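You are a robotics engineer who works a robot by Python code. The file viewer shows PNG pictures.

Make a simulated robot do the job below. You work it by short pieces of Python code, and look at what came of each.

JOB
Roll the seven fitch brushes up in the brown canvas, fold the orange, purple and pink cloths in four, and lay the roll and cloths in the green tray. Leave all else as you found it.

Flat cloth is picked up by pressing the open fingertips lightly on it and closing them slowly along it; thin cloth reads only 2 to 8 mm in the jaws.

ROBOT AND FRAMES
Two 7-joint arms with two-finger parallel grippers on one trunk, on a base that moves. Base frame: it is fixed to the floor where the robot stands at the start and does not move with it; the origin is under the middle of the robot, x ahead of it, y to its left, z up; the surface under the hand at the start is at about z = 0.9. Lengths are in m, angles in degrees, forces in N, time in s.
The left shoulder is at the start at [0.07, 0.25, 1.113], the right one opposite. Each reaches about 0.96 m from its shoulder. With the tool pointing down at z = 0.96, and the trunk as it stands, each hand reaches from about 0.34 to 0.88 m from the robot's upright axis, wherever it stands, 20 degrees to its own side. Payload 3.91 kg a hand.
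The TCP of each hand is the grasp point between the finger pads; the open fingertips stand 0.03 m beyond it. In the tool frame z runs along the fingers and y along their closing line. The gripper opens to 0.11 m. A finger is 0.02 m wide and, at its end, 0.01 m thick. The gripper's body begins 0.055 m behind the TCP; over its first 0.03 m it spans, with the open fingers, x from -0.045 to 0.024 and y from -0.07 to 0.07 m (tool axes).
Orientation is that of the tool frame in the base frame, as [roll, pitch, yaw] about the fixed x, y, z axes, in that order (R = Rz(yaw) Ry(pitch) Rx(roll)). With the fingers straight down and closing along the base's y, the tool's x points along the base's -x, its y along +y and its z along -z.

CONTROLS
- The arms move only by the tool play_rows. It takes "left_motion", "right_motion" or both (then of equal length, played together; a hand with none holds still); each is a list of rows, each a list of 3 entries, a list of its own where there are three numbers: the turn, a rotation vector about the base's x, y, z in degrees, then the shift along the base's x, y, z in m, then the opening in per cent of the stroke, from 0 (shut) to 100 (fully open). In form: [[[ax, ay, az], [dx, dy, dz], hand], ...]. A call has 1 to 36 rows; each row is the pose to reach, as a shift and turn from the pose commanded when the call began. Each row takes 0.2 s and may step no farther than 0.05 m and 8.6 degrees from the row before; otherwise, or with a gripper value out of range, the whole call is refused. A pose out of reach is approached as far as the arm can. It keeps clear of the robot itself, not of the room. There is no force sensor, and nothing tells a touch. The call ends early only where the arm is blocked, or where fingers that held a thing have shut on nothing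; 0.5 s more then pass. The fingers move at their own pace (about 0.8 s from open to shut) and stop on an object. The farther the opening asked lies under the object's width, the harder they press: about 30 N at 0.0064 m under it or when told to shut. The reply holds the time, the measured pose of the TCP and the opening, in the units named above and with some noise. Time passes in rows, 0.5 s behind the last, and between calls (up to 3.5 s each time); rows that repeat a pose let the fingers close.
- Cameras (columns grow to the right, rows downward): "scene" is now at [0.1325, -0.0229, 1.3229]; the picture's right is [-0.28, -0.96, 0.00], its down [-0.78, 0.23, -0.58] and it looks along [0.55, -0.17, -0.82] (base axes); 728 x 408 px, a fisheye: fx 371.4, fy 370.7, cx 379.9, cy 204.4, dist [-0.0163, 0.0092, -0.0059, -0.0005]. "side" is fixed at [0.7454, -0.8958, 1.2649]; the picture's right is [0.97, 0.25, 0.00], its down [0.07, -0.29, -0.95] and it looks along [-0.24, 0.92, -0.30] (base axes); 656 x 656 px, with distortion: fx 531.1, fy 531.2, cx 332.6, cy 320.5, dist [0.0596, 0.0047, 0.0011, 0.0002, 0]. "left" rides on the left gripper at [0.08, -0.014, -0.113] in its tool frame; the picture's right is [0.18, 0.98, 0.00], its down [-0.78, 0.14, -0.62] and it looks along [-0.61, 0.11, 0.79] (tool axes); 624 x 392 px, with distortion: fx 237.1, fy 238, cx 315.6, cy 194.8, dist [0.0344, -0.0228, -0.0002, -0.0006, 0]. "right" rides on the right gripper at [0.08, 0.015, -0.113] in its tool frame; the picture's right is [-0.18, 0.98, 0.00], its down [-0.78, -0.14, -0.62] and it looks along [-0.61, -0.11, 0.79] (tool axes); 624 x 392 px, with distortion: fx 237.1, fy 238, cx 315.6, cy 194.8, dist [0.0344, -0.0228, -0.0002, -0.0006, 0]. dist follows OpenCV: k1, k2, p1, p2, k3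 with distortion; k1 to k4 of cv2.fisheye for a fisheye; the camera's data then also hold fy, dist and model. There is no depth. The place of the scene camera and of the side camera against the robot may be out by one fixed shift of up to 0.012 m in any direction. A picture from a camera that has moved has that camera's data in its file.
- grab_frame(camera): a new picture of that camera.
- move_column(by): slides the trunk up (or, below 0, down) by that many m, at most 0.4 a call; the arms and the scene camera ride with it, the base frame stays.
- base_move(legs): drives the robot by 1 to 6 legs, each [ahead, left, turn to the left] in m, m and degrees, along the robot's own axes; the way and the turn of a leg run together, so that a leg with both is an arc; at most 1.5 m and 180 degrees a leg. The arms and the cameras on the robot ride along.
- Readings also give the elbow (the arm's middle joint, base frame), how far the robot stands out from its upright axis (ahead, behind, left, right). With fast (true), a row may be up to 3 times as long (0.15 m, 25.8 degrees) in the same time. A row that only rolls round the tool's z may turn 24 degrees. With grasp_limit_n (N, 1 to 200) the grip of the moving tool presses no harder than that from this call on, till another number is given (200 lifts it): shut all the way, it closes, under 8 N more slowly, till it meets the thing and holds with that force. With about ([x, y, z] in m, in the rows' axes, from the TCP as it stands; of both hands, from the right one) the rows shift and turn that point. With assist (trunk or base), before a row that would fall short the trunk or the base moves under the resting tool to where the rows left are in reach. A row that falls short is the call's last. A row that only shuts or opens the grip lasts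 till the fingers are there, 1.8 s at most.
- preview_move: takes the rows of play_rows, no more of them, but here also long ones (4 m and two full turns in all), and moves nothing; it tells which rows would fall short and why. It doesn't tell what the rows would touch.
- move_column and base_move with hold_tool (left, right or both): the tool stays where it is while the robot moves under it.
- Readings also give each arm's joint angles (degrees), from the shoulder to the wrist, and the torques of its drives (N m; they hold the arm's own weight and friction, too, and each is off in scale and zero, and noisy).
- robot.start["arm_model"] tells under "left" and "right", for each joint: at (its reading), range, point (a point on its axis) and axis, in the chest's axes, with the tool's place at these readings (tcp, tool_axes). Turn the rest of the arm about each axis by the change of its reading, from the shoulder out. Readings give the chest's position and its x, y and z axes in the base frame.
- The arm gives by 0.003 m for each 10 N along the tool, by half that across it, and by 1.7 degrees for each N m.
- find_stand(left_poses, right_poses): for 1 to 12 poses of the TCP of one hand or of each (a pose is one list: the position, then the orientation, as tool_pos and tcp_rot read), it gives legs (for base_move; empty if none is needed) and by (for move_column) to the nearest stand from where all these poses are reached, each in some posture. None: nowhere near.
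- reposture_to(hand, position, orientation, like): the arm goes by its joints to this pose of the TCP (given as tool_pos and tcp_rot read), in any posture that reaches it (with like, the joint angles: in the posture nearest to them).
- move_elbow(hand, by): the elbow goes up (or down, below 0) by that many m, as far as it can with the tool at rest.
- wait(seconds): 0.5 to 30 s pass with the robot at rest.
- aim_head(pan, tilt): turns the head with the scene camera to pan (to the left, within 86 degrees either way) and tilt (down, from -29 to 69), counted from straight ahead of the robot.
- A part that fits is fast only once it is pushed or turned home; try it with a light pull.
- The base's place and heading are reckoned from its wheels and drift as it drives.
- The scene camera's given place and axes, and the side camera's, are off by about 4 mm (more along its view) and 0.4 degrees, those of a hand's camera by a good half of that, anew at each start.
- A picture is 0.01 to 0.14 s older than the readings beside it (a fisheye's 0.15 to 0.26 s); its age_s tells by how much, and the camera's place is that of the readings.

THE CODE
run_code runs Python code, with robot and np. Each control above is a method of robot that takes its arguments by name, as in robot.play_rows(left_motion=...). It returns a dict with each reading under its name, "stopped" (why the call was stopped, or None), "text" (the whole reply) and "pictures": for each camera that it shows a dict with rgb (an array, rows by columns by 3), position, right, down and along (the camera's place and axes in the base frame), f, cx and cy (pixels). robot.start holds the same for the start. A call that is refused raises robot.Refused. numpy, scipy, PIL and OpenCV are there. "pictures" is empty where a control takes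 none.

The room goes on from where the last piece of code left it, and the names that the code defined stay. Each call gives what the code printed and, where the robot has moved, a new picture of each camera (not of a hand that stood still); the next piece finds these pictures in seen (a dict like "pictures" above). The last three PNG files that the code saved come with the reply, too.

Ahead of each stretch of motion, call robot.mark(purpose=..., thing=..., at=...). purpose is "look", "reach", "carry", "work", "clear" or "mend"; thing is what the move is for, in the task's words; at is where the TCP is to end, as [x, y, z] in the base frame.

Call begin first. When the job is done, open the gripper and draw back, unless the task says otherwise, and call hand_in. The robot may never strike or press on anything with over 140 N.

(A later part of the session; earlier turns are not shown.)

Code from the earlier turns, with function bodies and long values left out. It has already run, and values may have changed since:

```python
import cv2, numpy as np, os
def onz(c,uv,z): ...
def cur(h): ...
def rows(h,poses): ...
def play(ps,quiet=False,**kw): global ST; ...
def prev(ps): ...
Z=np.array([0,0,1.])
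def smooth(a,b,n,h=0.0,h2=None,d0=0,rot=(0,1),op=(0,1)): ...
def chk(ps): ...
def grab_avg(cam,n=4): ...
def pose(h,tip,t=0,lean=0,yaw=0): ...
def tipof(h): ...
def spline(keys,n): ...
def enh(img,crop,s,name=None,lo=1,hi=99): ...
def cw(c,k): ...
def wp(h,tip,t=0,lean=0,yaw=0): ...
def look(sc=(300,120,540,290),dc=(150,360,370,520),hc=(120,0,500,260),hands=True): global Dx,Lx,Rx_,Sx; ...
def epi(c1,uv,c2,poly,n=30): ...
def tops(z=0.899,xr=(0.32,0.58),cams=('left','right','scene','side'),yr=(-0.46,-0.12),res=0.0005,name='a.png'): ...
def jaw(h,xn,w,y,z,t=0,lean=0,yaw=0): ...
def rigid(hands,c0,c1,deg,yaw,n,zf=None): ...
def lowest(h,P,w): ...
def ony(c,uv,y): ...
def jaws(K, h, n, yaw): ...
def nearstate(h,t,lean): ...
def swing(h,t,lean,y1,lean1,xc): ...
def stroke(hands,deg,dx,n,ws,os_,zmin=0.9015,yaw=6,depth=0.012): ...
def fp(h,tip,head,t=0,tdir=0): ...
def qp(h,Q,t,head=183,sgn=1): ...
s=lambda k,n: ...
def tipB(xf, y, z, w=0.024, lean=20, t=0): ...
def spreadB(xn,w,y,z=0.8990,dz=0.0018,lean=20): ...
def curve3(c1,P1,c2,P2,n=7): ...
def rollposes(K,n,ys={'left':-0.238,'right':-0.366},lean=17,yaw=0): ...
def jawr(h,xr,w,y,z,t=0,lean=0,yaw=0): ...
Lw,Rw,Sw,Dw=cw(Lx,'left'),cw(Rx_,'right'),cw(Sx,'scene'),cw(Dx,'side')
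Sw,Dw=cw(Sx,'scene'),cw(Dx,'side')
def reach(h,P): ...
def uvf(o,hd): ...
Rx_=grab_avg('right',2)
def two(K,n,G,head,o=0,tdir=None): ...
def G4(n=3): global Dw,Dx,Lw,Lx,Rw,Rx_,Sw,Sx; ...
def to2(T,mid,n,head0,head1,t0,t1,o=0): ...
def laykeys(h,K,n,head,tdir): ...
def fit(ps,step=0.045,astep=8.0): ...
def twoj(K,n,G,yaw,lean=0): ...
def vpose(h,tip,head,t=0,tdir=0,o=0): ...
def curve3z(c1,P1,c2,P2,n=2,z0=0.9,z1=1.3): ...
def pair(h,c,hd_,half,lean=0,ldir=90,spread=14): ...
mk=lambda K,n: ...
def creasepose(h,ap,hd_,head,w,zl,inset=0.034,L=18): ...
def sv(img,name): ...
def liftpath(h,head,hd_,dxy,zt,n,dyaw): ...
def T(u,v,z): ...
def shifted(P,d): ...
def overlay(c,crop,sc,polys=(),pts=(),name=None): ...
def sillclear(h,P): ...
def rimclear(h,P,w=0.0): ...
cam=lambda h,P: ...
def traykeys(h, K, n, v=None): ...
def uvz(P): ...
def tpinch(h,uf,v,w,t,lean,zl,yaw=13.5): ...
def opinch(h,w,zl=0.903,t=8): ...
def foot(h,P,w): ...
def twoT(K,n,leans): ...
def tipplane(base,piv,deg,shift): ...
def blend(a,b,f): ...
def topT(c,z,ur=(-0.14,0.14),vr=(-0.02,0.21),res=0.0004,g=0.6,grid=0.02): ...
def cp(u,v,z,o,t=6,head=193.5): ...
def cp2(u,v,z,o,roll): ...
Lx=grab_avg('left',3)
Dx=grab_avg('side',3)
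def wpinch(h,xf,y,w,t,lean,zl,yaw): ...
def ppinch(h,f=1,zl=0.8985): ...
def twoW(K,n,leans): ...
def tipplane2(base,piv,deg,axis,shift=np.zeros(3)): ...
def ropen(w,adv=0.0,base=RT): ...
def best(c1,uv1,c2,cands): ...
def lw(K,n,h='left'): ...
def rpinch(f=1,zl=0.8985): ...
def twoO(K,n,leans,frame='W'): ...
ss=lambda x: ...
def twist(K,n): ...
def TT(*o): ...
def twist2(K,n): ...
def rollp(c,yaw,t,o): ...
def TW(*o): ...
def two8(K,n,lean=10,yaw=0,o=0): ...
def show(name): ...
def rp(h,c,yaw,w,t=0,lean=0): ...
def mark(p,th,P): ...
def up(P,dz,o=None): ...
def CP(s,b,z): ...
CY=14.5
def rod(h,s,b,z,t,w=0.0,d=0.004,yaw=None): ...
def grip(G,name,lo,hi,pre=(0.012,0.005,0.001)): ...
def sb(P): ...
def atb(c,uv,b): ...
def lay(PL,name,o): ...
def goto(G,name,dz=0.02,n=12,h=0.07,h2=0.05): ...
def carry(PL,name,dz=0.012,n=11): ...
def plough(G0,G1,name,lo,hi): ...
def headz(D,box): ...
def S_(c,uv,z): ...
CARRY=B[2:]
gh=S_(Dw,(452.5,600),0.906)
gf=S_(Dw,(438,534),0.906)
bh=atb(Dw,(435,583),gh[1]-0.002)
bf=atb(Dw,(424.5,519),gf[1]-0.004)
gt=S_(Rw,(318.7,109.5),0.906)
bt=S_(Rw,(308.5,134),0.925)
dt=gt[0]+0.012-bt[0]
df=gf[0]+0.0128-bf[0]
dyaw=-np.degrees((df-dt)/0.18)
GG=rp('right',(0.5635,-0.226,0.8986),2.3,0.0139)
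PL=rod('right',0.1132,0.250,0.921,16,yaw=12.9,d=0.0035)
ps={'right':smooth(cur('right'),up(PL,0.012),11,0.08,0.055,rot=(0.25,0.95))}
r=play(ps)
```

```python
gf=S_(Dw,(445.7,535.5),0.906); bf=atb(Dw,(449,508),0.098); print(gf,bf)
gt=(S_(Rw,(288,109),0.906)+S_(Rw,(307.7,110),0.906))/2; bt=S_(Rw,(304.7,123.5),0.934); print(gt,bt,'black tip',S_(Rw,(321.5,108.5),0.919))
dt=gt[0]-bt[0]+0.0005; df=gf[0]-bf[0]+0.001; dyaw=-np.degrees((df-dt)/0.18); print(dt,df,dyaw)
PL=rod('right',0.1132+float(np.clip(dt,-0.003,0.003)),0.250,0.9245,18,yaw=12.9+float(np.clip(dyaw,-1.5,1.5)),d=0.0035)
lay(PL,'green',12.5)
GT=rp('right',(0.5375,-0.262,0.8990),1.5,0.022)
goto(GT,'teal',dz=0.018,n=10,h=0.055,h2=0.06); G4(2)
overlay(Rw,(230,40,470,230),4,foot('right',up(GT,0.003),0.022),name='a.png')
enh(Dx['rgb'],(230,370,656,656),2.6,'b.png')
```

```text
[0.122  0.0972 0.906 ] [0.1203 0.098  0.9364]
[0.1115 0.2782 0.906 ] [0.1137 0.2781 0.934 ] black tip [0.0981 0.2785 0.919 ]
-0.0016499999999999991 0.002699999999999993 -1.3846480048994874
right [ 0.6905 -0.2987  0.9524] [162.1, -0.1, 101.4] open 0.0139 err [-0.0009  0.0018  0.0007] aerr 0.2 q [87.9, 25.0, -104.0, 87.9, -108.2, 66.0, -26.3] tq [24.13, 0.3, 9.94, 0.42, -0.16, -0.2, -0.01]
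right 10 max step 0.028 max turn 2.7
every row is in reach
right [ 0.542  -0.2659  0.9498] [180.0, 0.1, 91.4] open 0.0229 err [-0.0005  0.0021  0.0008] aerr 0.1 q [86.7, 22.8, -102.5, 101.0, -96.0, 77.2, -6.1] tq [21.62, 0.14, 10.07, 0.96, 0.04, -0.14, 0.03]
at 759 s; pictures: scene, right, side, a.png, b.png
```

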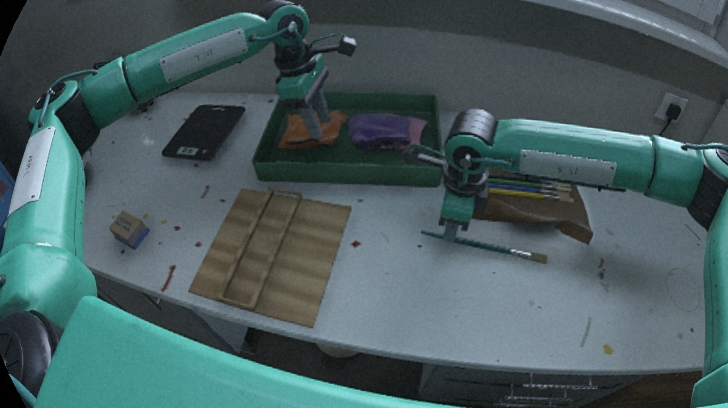

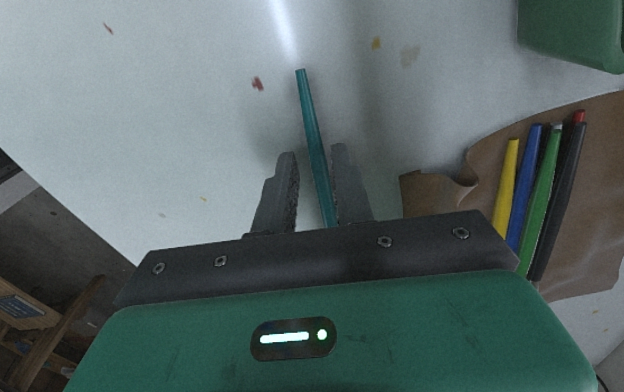

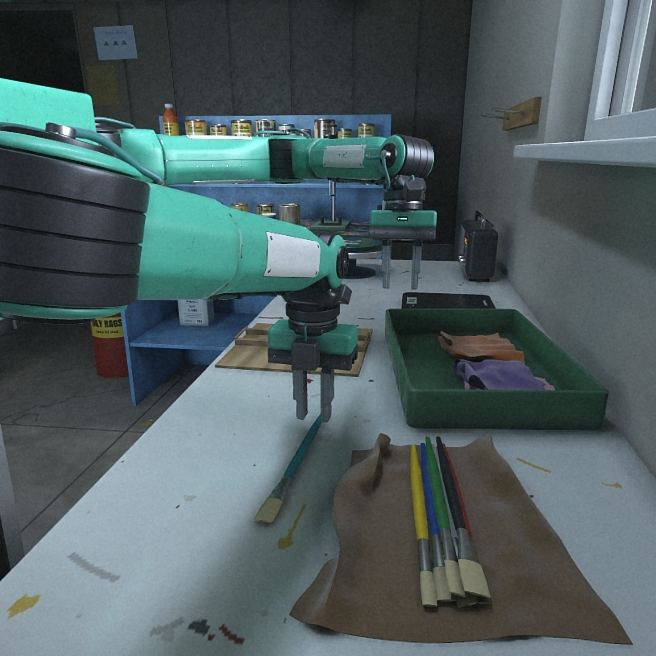

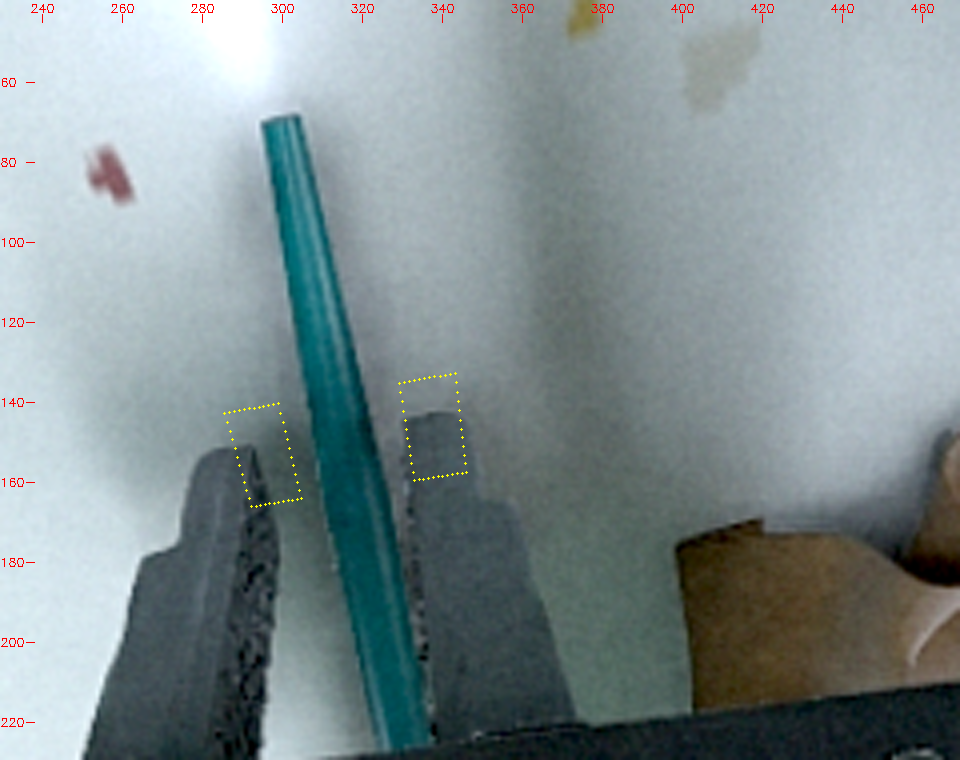

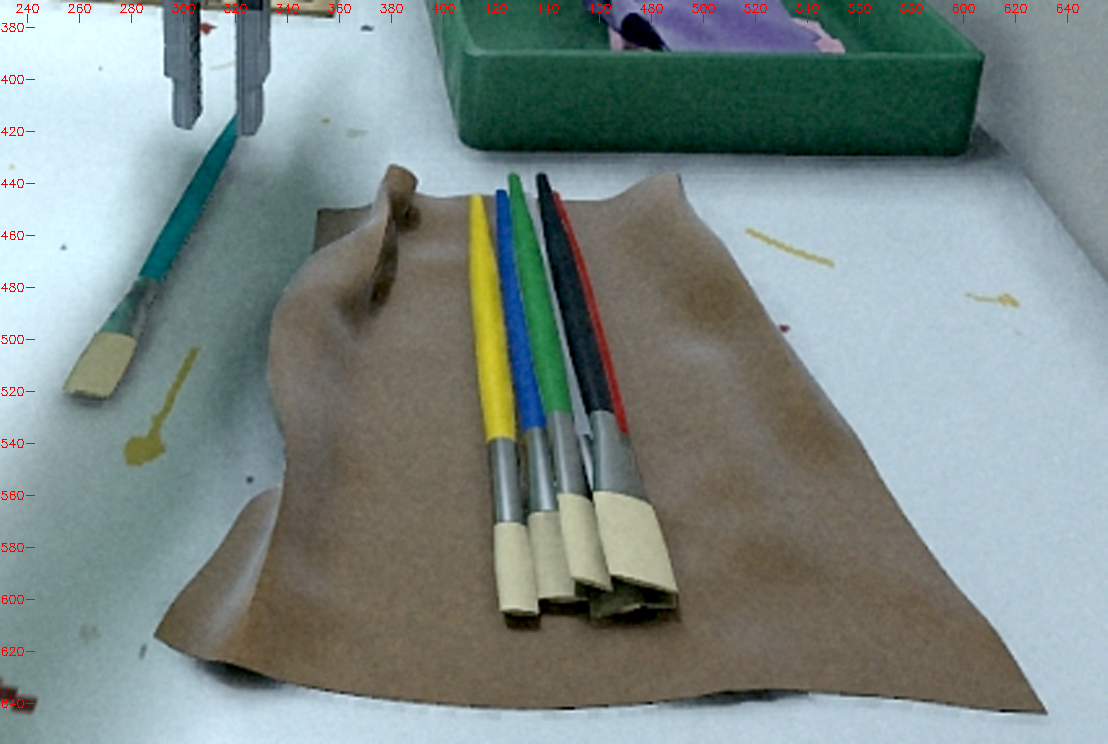

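```python
gt=S_(Dw,(417,445),0.906); gf=S_(Dw,(429,536),0.906); print(gt,gf,onz(Rw,np.array((299.7,69.)),0.903))
GT=rp('right',(0.5368,-0.259,0.8990),1.5,0.022)
grip(GT,'teal',0.007,0.014)
yw=CY-np.degrees((gf[0]-gt[0])/(gt[1]-gf[1])); print(yw)
PL=rod('right',gt[0]-0.0025+0.04*np.tan(np.radians(CY-yw)),0.226,0.9245,18,yaw=yw,d=0.0035)
ps={'right':smooth(cur('right'),up(PL,0.012),11,0.08,0.05,rot=(0.25,0.95))}; chk(ps); r=prev(ps); assert 'every row' in r['text']
mark('carry','teal fitch brush',PL); r=play(ps); G4(2); s_teal=gt[0]-0.0025+0.04*np.tan(np.radians(CY-yw))
enh(Rx_['rgb'],(200,0,440,200),4,'a.png'); enh(Dx['rgb'],(330,380,656,656),3,'c.png');
```

```text
[0.1236 0.2647 0.906 ] [0.1384 0.0963 0.906 ] [ 0.5357 -0.2072  0.903 ]
right [ 0.5414 -0.2636  0.9319] [179.9, 0.1, 91.5] open 0.0229 err [-0.0004  0.0014  0.0009] aerr 0.1 q [85.2, 22.1, -103.3, 100.0, -97.5, 76.0, -6.0] tq [21.59, -0.02, 10.03, 1.17, 0.09, -0.21, -0.08]
right [ 0.5411 -0.2627  0.9321] [-179.9, 0.2, 91.5] open 0.0111 err [-0.0007  0.0023  0.0011] aerr 0.2 q [85.2, 22.0, -103.2, 99.9, -97.3, 76.2, -6.0] tq [21.78, -0.06, 9.95, 0.89, 0.11, -0.1, -0.02]
9.464503938280178
right 11 max step 0.028 max turn 2.6
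every row is in reach
right [ 0.6841 -0.3255  0.9641] [162.1, 0.2, 99.7] open 0.0111 err [-0.0006  0.0012  0.0004] aerr 0.3 q [88.2, 28.8, -103.2, 91.6, -109.0, 67.6, -25.0] tq [23.53, 0.38, 10.62, 0.24, -0.1, -0.22, -0.05]
at 764 s; pictures: scene, right, side, a.png, c.png
```

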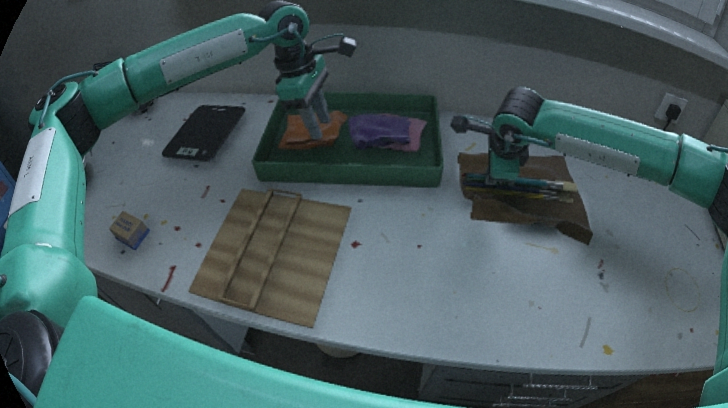

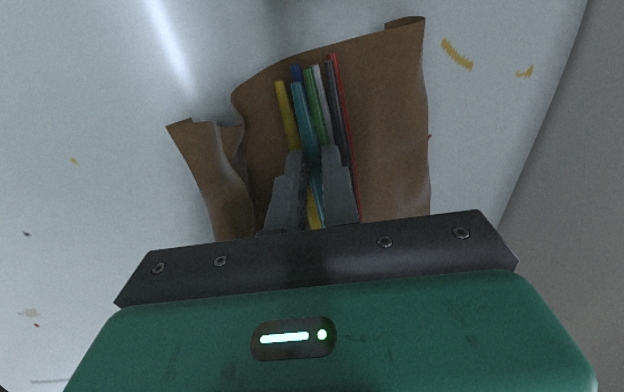

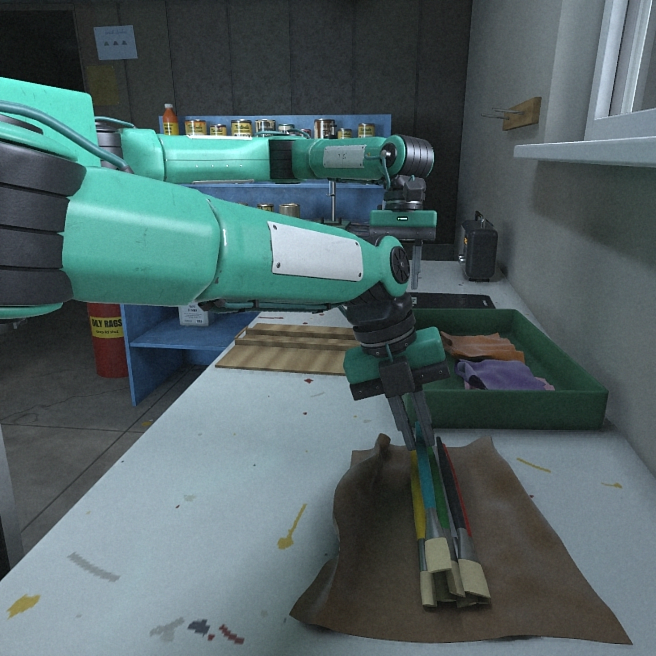

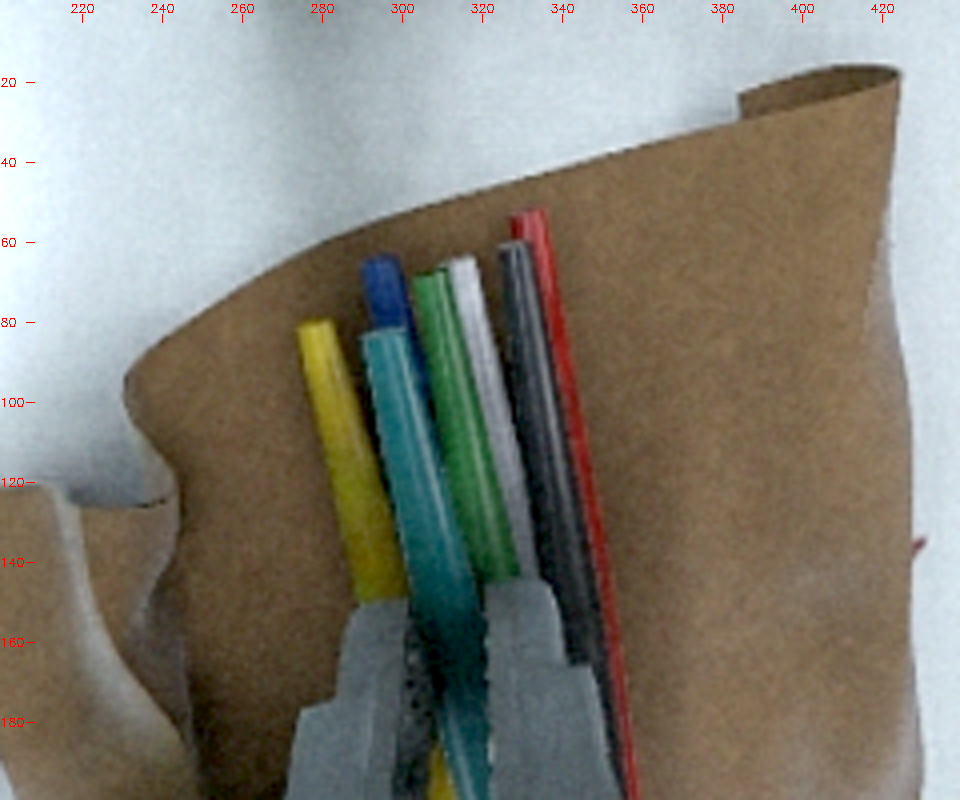

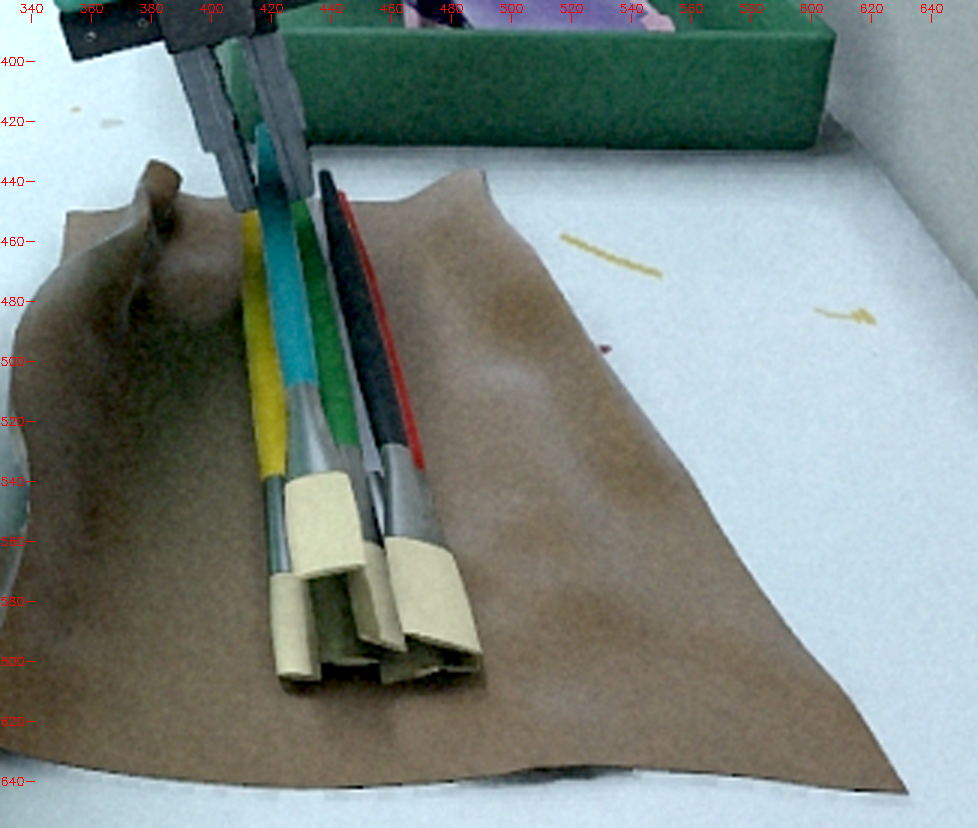

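```python
bf=atb(Dw,(430,508),0.097); print(gf,bf)
gt2=(S_(Rw,(278,81),0.906)+S_(Rw,(294.5,64.5),0.906))/2; bt=S_(Rw,(295.5,83),0.937); print(gt2,bt,'green tip',S_(Rw,(307,68),0.919))
dt=gt2[0]-bt[0]+0.0005; df=gf[0]-bf[0]; dyaw=-np.degrees((df-dt)/0.18); print(dt,df,dyaw)
PL=rod('right',s_teal+float(np.clip(dt+(df-dt)*0.28,-0.003,0.003)),0.226,0.9245,18,yaw=yw+float(np.clip(dyaw,-1.5,1.5)),d=0.0035)
lay(PL,'teal',15.5)
G4(2); enh(Dx['rgb'],(330,380,656,656),3,'c.png'); enh(Rx_['rgb'],(200,0,440,200),4,'a.png')
def npinch(h,sn,b,w,t,lean,zl,yaw):
    """near finger's inner edge at canvas s=sn; lowest fingertip corner at zl"""
    uu,_=uvf(0,yaw); _,R=pose(h,[0,0,0],t,lean,yaw); cdir=R[:,1]*np.sign(R[:,1]@uu)
    P=wp(h,CP(sn,b,0.92)+cdir*w/2,t,lean,yaw)+(w/0.11*100,)
    lo=min(q[2] for f in foot(h,P,w) for q in f)
    return (P[0]+Z*(zl-lo),P[1],P[2])
for h,args in [('right',(0.03,0.07,0.036,0,0)),('right',(0.03,0.07,0.036,0,12)),('right',(0.03,0.08,0.036,-2,0)),('left',(0.055,0.23,0.045,0,20)),('left',(0.055,0.23,0.045,6,20)),('left',(0.055,0.23,0.045,6,12)),('left',(0.055,0.23,0.045,0,28))]:
    P=npinch(h,*args,0.8985,CY); r=robot.preview_move(**{h+'_motion':rows(h,[P])}); print(h,args,r['text'][:260].replace('\n',' '))
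```

```text
[0.1384 0.0963 0.906 ] [0.1387 0.097  0.937 ]
[0.1212 0.2775 0.906 ] [0.1228 0.2773 0.937 ] green tip [0.1103 0.2785 0.919 ]
-0.0011000000000000042 -0.0002999999999999947 -0.2546479089470356
right [ 0.6847 -0.3249  0.9527] [162.2, 0.2, 99.2] open 0.017 err [-0.0008  0.0016  0.001 ] aerr 0.3 q [87.2, 28.4, -103.5, 90.9, -109.8, 67.1, -24.5] tq [23.09, 0.92, 10.1, 0.36, -0.15, -0.22, -0.03]
right (0.03, 0.07, 0.036, 0, 0) every row is in reach
right (0.03, 0.07, 0.036, 0, 12) every row is in reach
right (0.03, 0.08, 0.036, -2, 0) every row is in reach
left (0.055, 0.23, 0.045, 0, 20) every row is in reach
left (0.055, 0.23, 0.045, 6, 20) every row is in reach
left (0.055, 0.23, 0.045, 6, 12) every row is in reach
left (0.055, 0.23, 0.045, 0, 28) every row is in reach
at 765 s; pictures: scene, right, side, c.png, a.png
```

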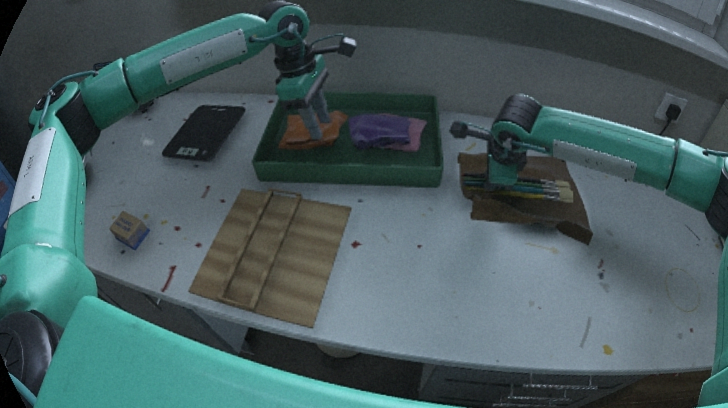

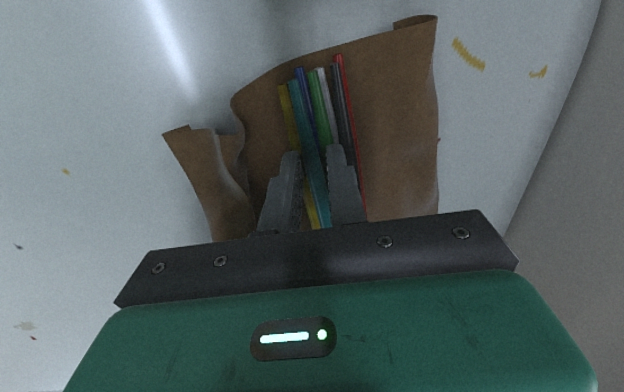

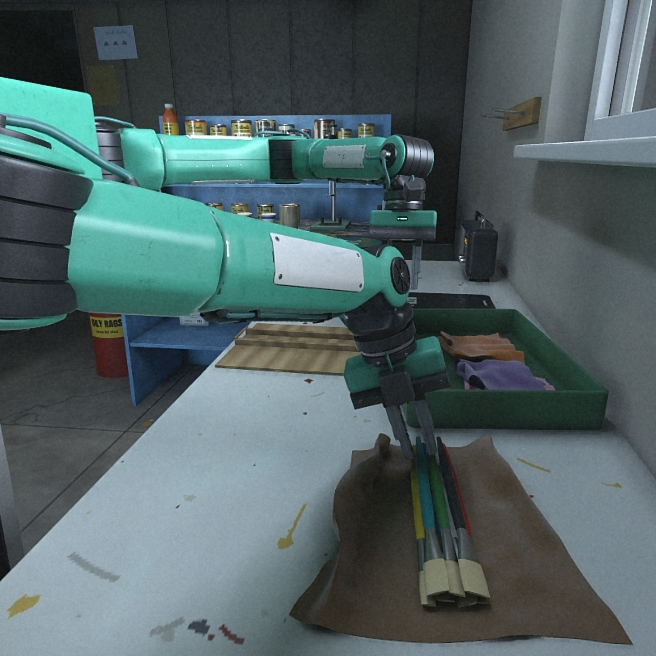

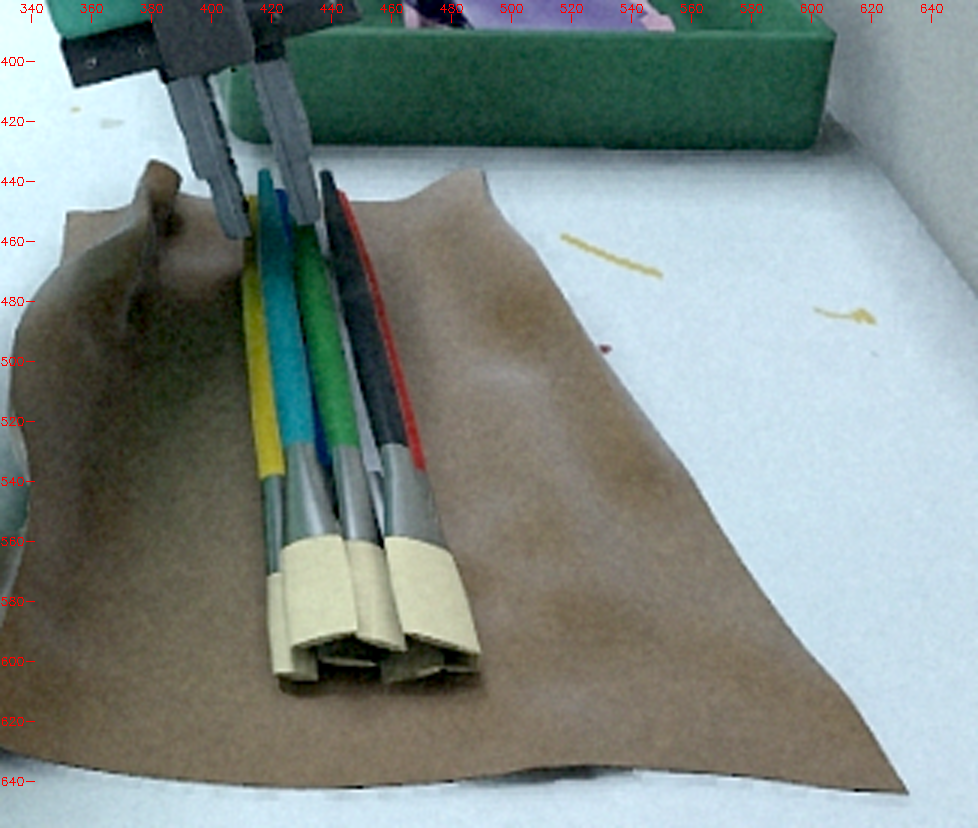

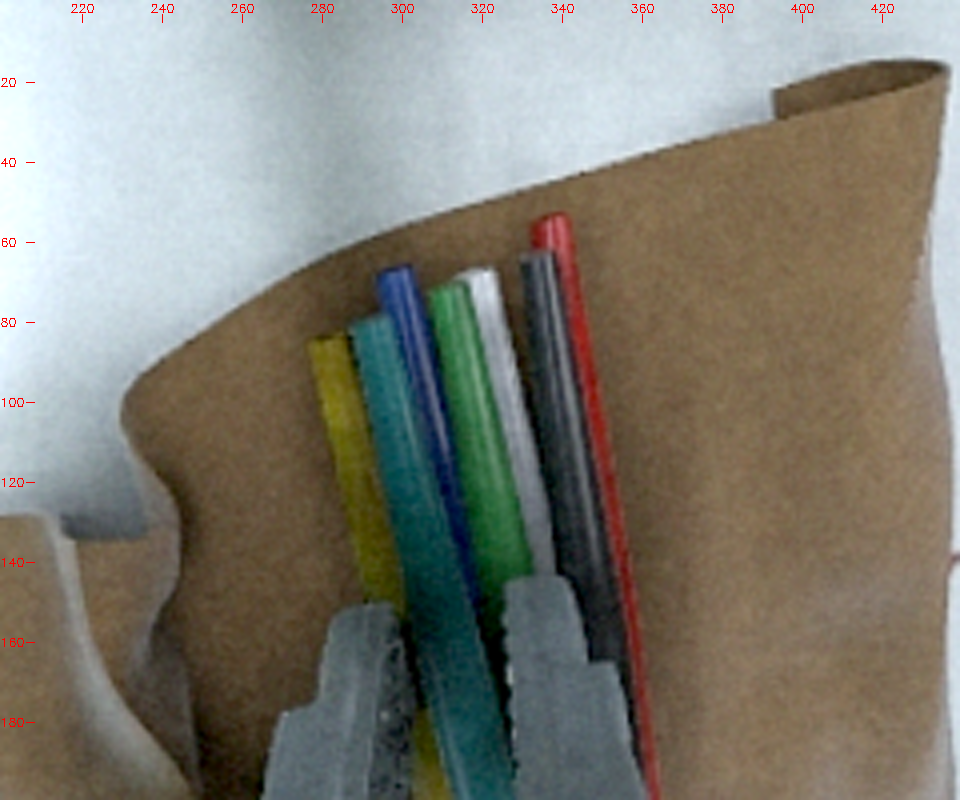

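```python
PIN={'left':dict(sn=0.047,b=0.218,w=0.040,t=0,lean=19,yaw=15),'right':dict(sn=0.040,b=0.066,w=0.045,t=-1,lean=12,yaw=15)}
def pin(h,zl,w=None):
    d=PIN[h]; return npinch(h,d['sn'],d['b'],d['w'] if w is None else w,d['t'],d['lean'],zl,d['yaw'])
B=smooth(cur('right'),pin('right',0.925),10,0.04,0.03,rot=(0.2,1),op=(0.25,0.9)); B+=[B[-1]]*5
A=smooth(cur('left'),pin('left',0.932),15,0.0,0.085,rot=(0.1,0.9))
ps=fit({'left':A,'right':B}); chk(ps); r=prev(ps)
cd=[round(float(np.linalg.norm(cam('left',a)-cam('right',b))),3) for a,b in zip(ps['left'],ps['right'])]; print(cd)
rc=[round(rimclear('left',P,0.04),3) for P in ps['left']+[pin('left',0.898)]]; print(rc,min(sillclear(h,P) for h in ps for P in ps[h]))
if 'every row' in r['text'] and min(cd)>0.06 and min(rc)>0.015 and min(sillclear(h,P) for h in ps for P in ps[h])>0.024:
    mark('reach','far edge of the brown canvas',pin('right',0.8985))
    play(ps,grasp_limit_n=200); G4(3)
    F=sum([foot(h,pin(h,0.899),PIN[h]['w']) for h in PIN],[])
    a=overlay(Lw,(170,0,450,230),3,F); b=overlay(Rw,(180,0,460,230),3,F); sv(np.hstack([a,b]),'a.png'); overlay(Dw,(380,400,656,656),3.5,F,name='b.png')
```

```text
left 15 max step 0.035 max turn 0.9
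right 15 max step 0.030 max turn 3.0
every row is in reach
[0.232, 0.218, 0.213, 0.211, 0.208, 0.205, 0.2, 0.193, 0.183, 0.166, 0.138, 0.112, 0.091, 0.081, 0.076]
[0.082, 0.08, 0.078, 0.076, 0.074, 0.073, 0.072, 0.067, 0.059, 0.065, 0.08, 0.095, 0.092, 0.076, 0.064, 0.047] 0.02563008980327385
left [ 0.7816 -0.2912  0.9642] [-179.7, -19.0, -75.1] open 0.0403 err [-0.0001  0.0019  0.0006] aerr 0.3 q [81.5, -4.8, -89.9, 34.9, -82.7, 69.1, -44.3] tq [30.33, -1.6, 4.27, 1.0, 0.18, -0.21, -0.07]
right [ 0.8382 -0.4575  0.9601] [-179.1, -12.1, 104.9] open 0.0451 err [-0.0004  0.0017  0.0011] aerr 0.2 q [83.1, 18.4, -92.8, 31.1, -77.1, 81.8, -87.8] tq [28.24, 0.55, 5.3, -0.4, 0.33, -0.04, -0.08]
at 769 s; pictures: scene, right, left, side, a.png, b.png
```

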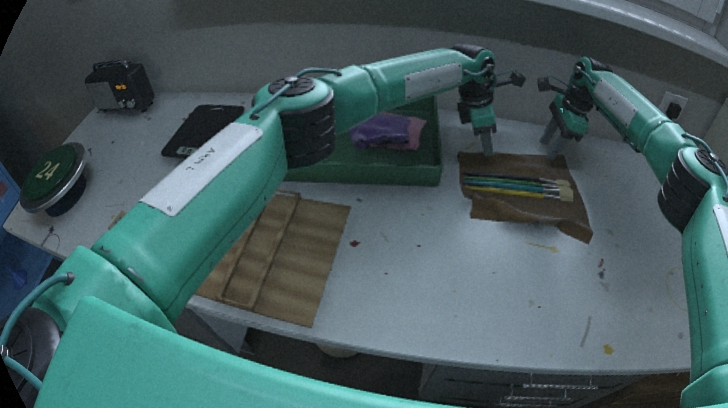

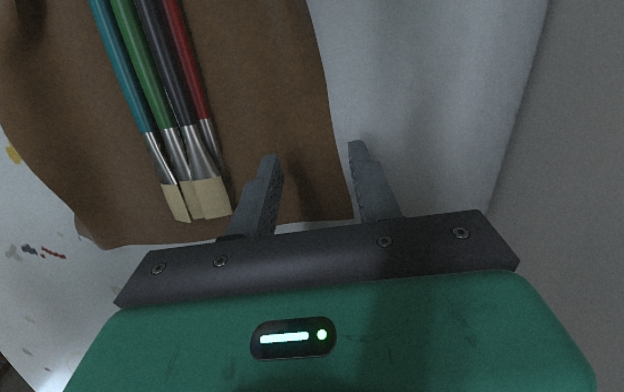

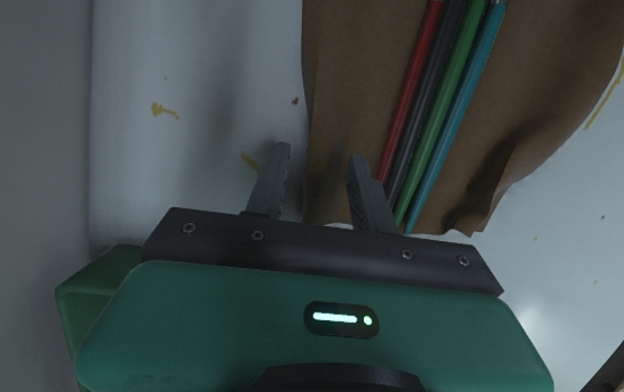

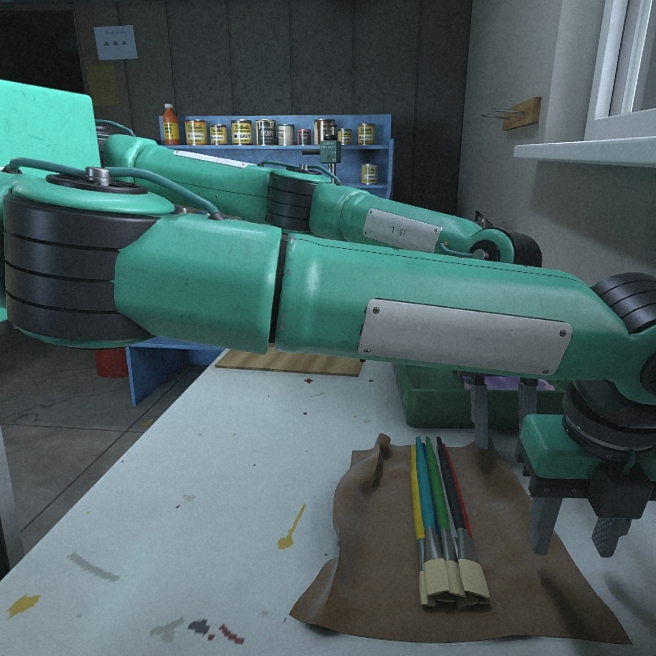

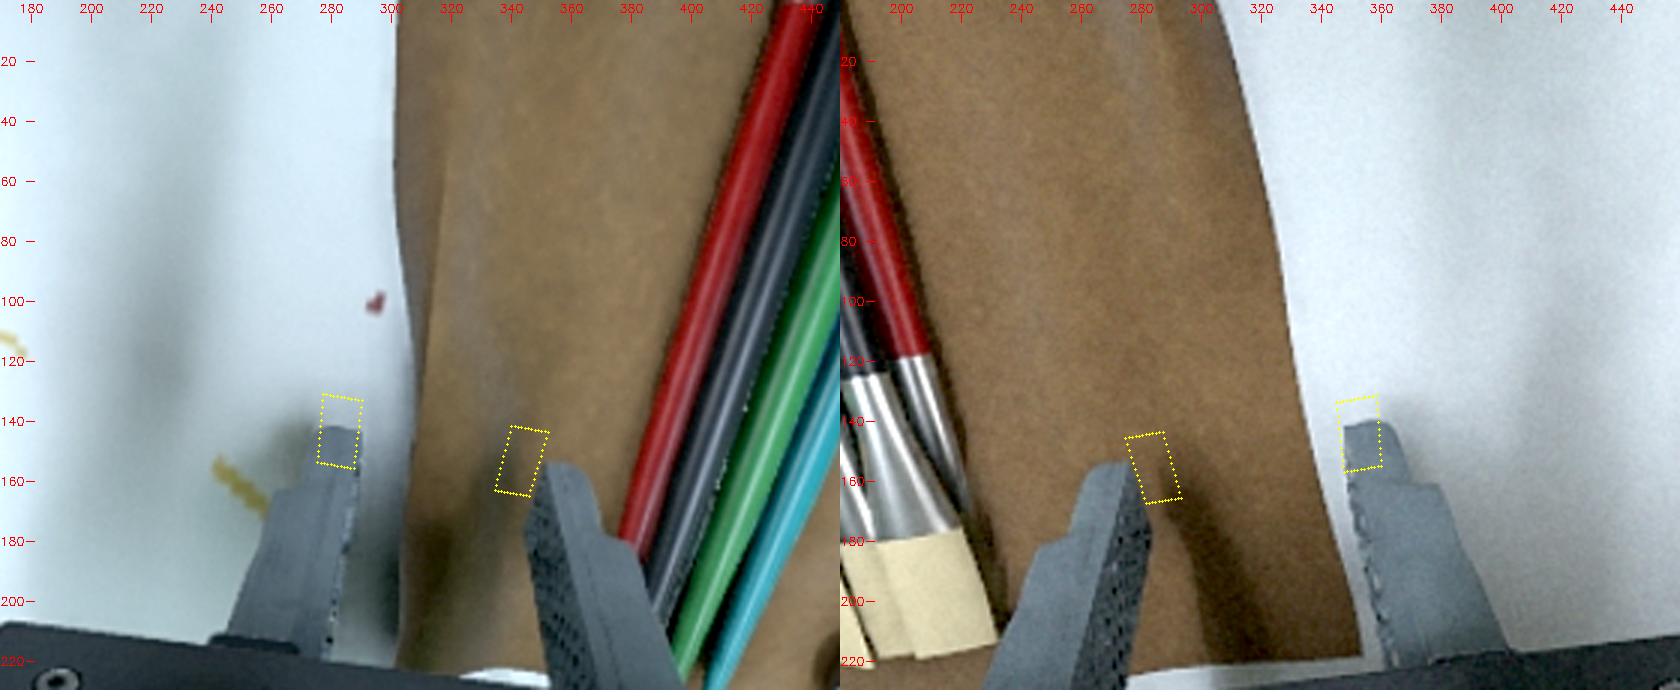

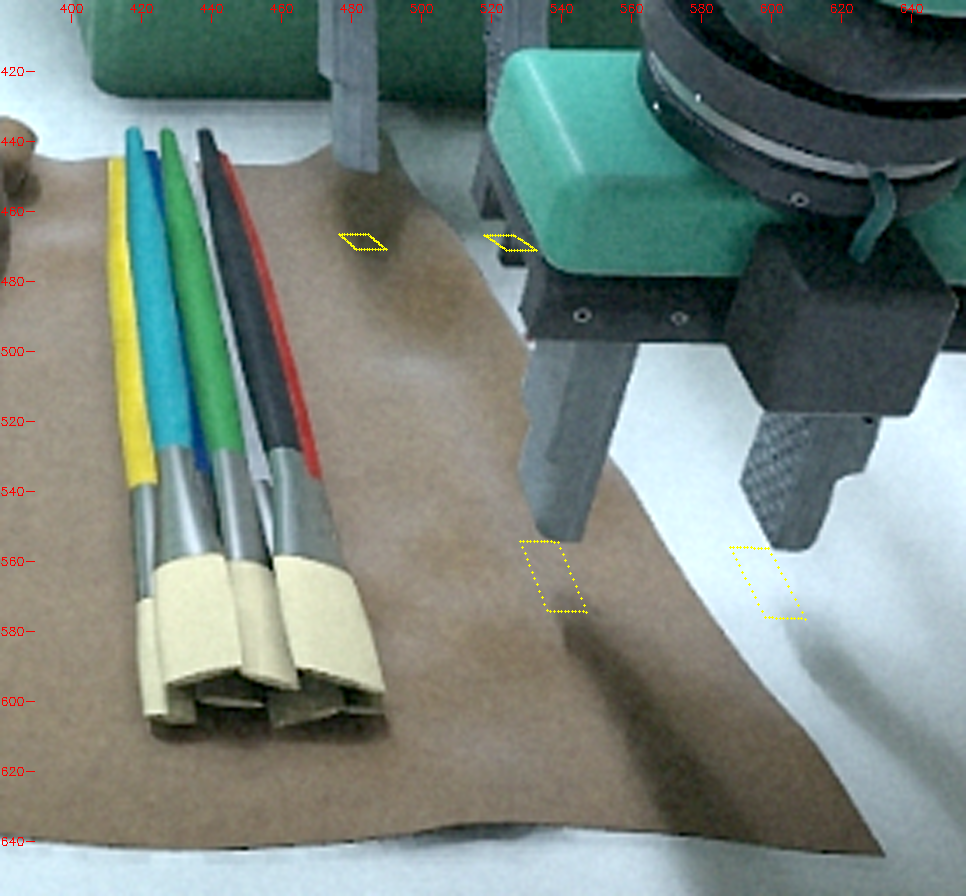

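```python
PIN['left']['sn']=0.048; PIN['left']['w']=0.037
ps={h:[pin(h,z) for z in ((0.922,0.911,0.9035,0.8995,0.898) if h=='left' else (0.917,0.908,0.9025,0.8993,0.898))] for h in PIN}
mark('reach','far edge of the brown canvas',ps['right'][-1])
r=play(ps); G4(2)
sv(np.hstack([enh(Lx['rgb'],(220,60,420,230),4),enh(Rx_['rgb'],(210,60,410,230),4)]),'a.png'); enh(Dx['rgb'],(400,420,656,656),4,'b.png')
```

```text
left [ 0.779  -0.2918  0.9301] [-179.8, -18.9, -75.1] open 0.0372 err [-0.0003  0.0019  0.0005] aerr 0.2 q [78.9, -5.9, -90.5, 32.5, -83.2, 67.0, -46.0] tq [29.72, -0.85, 3.31, 2.07, 0.13, -0.11, -0.02]
right [ 0.8383 -0.4574  0.9325] [-179.0, -12.1, 104.9] open 0.0451 err [-0.0003  0.0018  0.0005] aerr 0.1 q [80.9, 16.6, -92.7, 27.3, -77.2, 80.3, -90.2] tq [28.5, 0.35, 5.04, 0.05, 0.38, -0.08, -0.07]
at 770 s; pictures: scene, right, left, side, a.png, b.png
```

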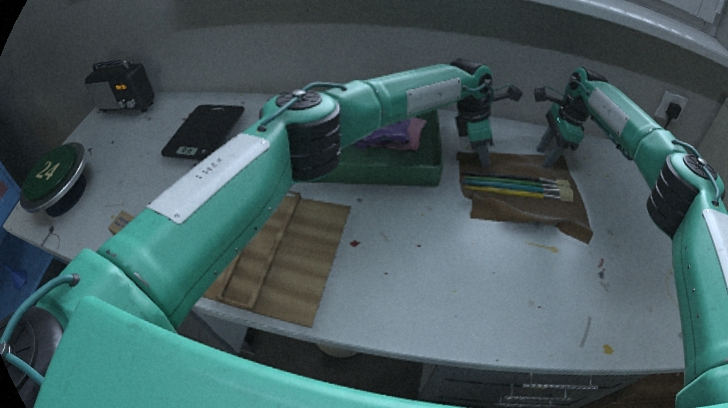

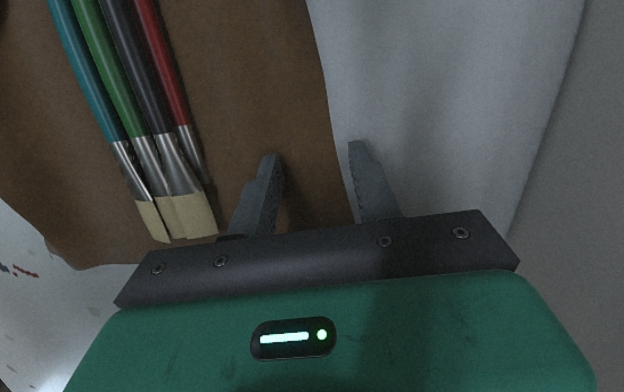

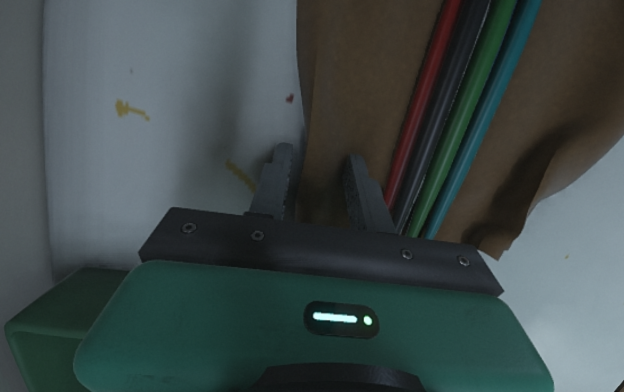

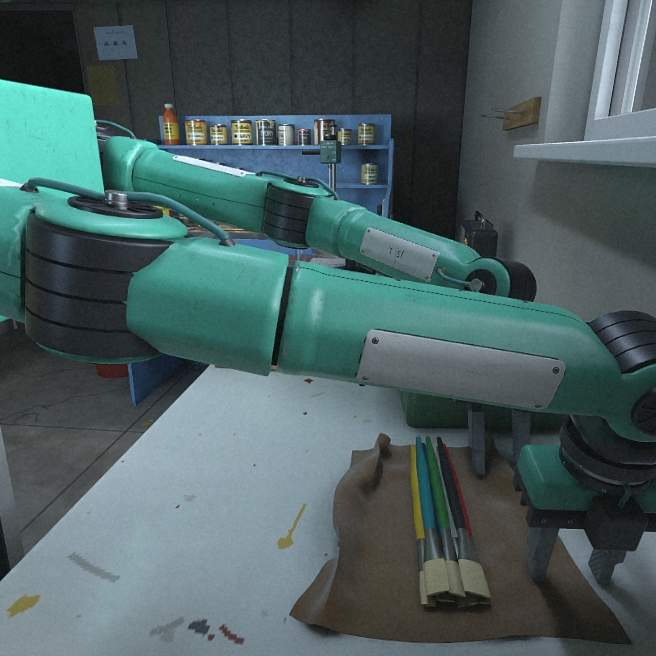

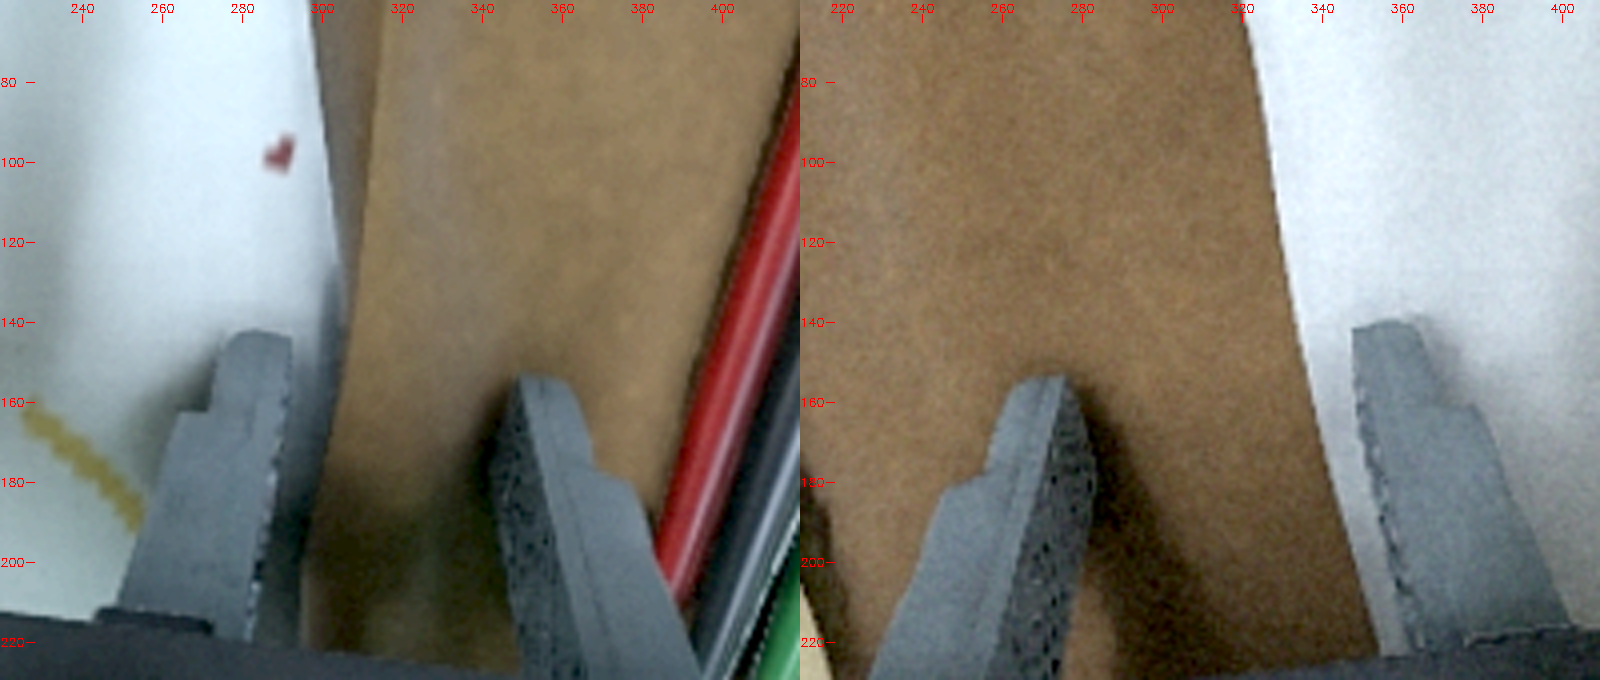

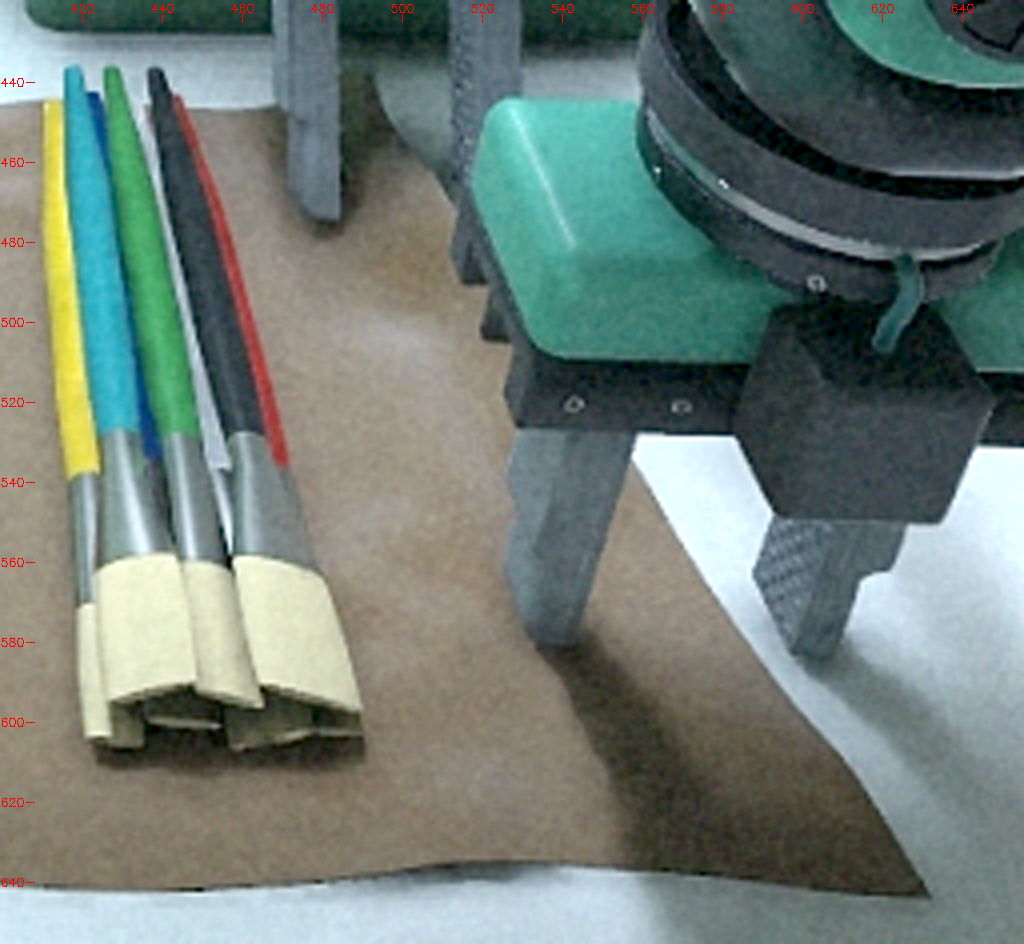

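```python
r=play({h:[pin(h,0.8958)] for h in PIN})
```

```text
left [ 0.7788 -0.2918  0.93  ] [-179.8, -19.0, -75.1] open 0.0372 err [-0.0005  0.0019  0.0026] aerr 0.2 q [78.8, -5.9, -90.5, 32.5, -83.2, 66.9, -46.1] tq [26.46, -1.48, 2.77, 1.4, 0.02, 0.14, -0.18]
right [ 0.838  -0.4579  0.9323] [-179.1, -12.1, 104.9] open 0.0451 err [-0.0006  0.0013  0.0025] aerr 0.2 q [80.8, 16.6, -92.7, 27.4, -77.2, 80.2, -90.2] tq [26.3, 0.92, 4.76, 0.03, 0.25, -0.07, -0.04]
at 771 s; pictures: scene, side
```

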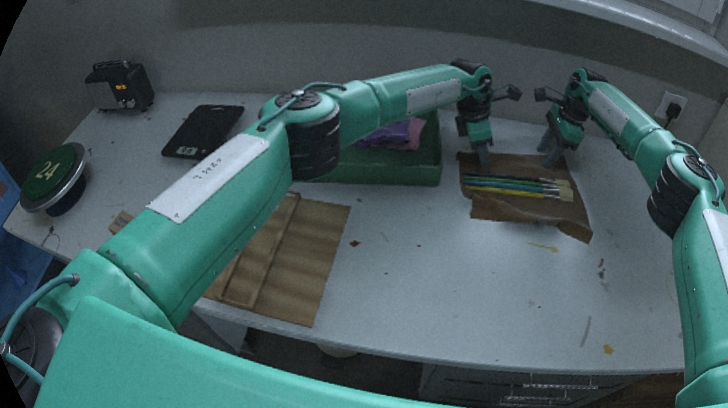

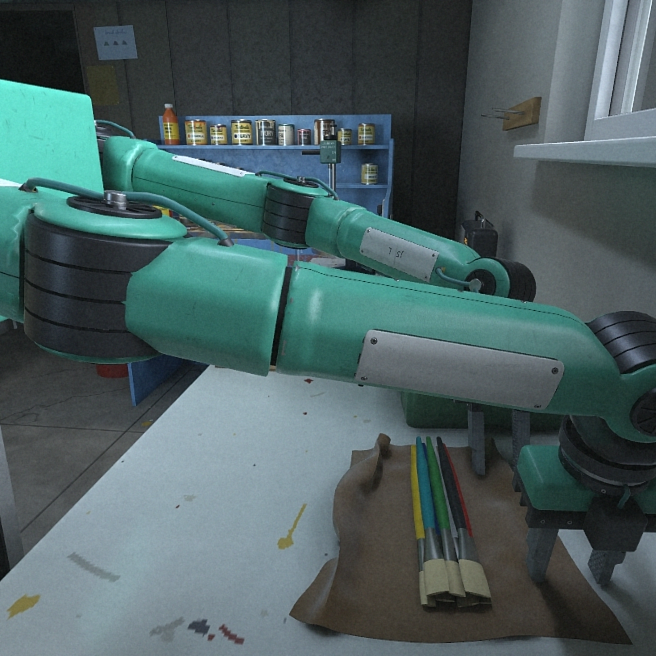

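```python
ps={}
for h in PIN:
    w0=PIN[h]['w']; ws=np.linspace(w0,0.004,8)[1:]
    L=[pin(h,0.8968 if i<6 else 0.8973,w) for i,w in enumerate(ws)]
    L[-1]=up(L[-1],0,0); L+=[up(L[-1],0.0008,0)]; ps[h]=L
mark('reach','far edge of the brown canvas',ps['right'][-1])
r=play(ps); G4(2)
sv(np.hstack([enh(Lx['rgb'],(220,30,440,230),3.7),enh(Rx_['rgb'],(190,30,410,230),3.7)]),'a.png'); enh(Dx['rgb'],(400,420,656,656),4,'b.png')
```

```text
left [ 0.7629 -0.296   0.9308] [-179.9, -18.8, -74.9] open 0.0096 err [-0.0005  0.002   0.0011] aerr 0.3 q [79.0, -2.8, -91.4, 40.3, -84.3, 66.1, -40.8] tq [28.07, -0.52, 4.34, 2.04, 0.16, -0.06, 0.02]
right [ 0.8175 -0.4629  0.9325] [-178.7, -12.2, 104.9] open 0.0021 err [-0.0013  0.0016  0.0008] aerr 0.4 q [81.0, 22.8, -93.2, 39.5, -77.8, 78.9, -84.3] tq [27.59, 0.99, 6.46, -0.24, 0.39, 0.06, -0.06]
at 773 s; pictures: scene, right, left, side, a.png, b.png
```

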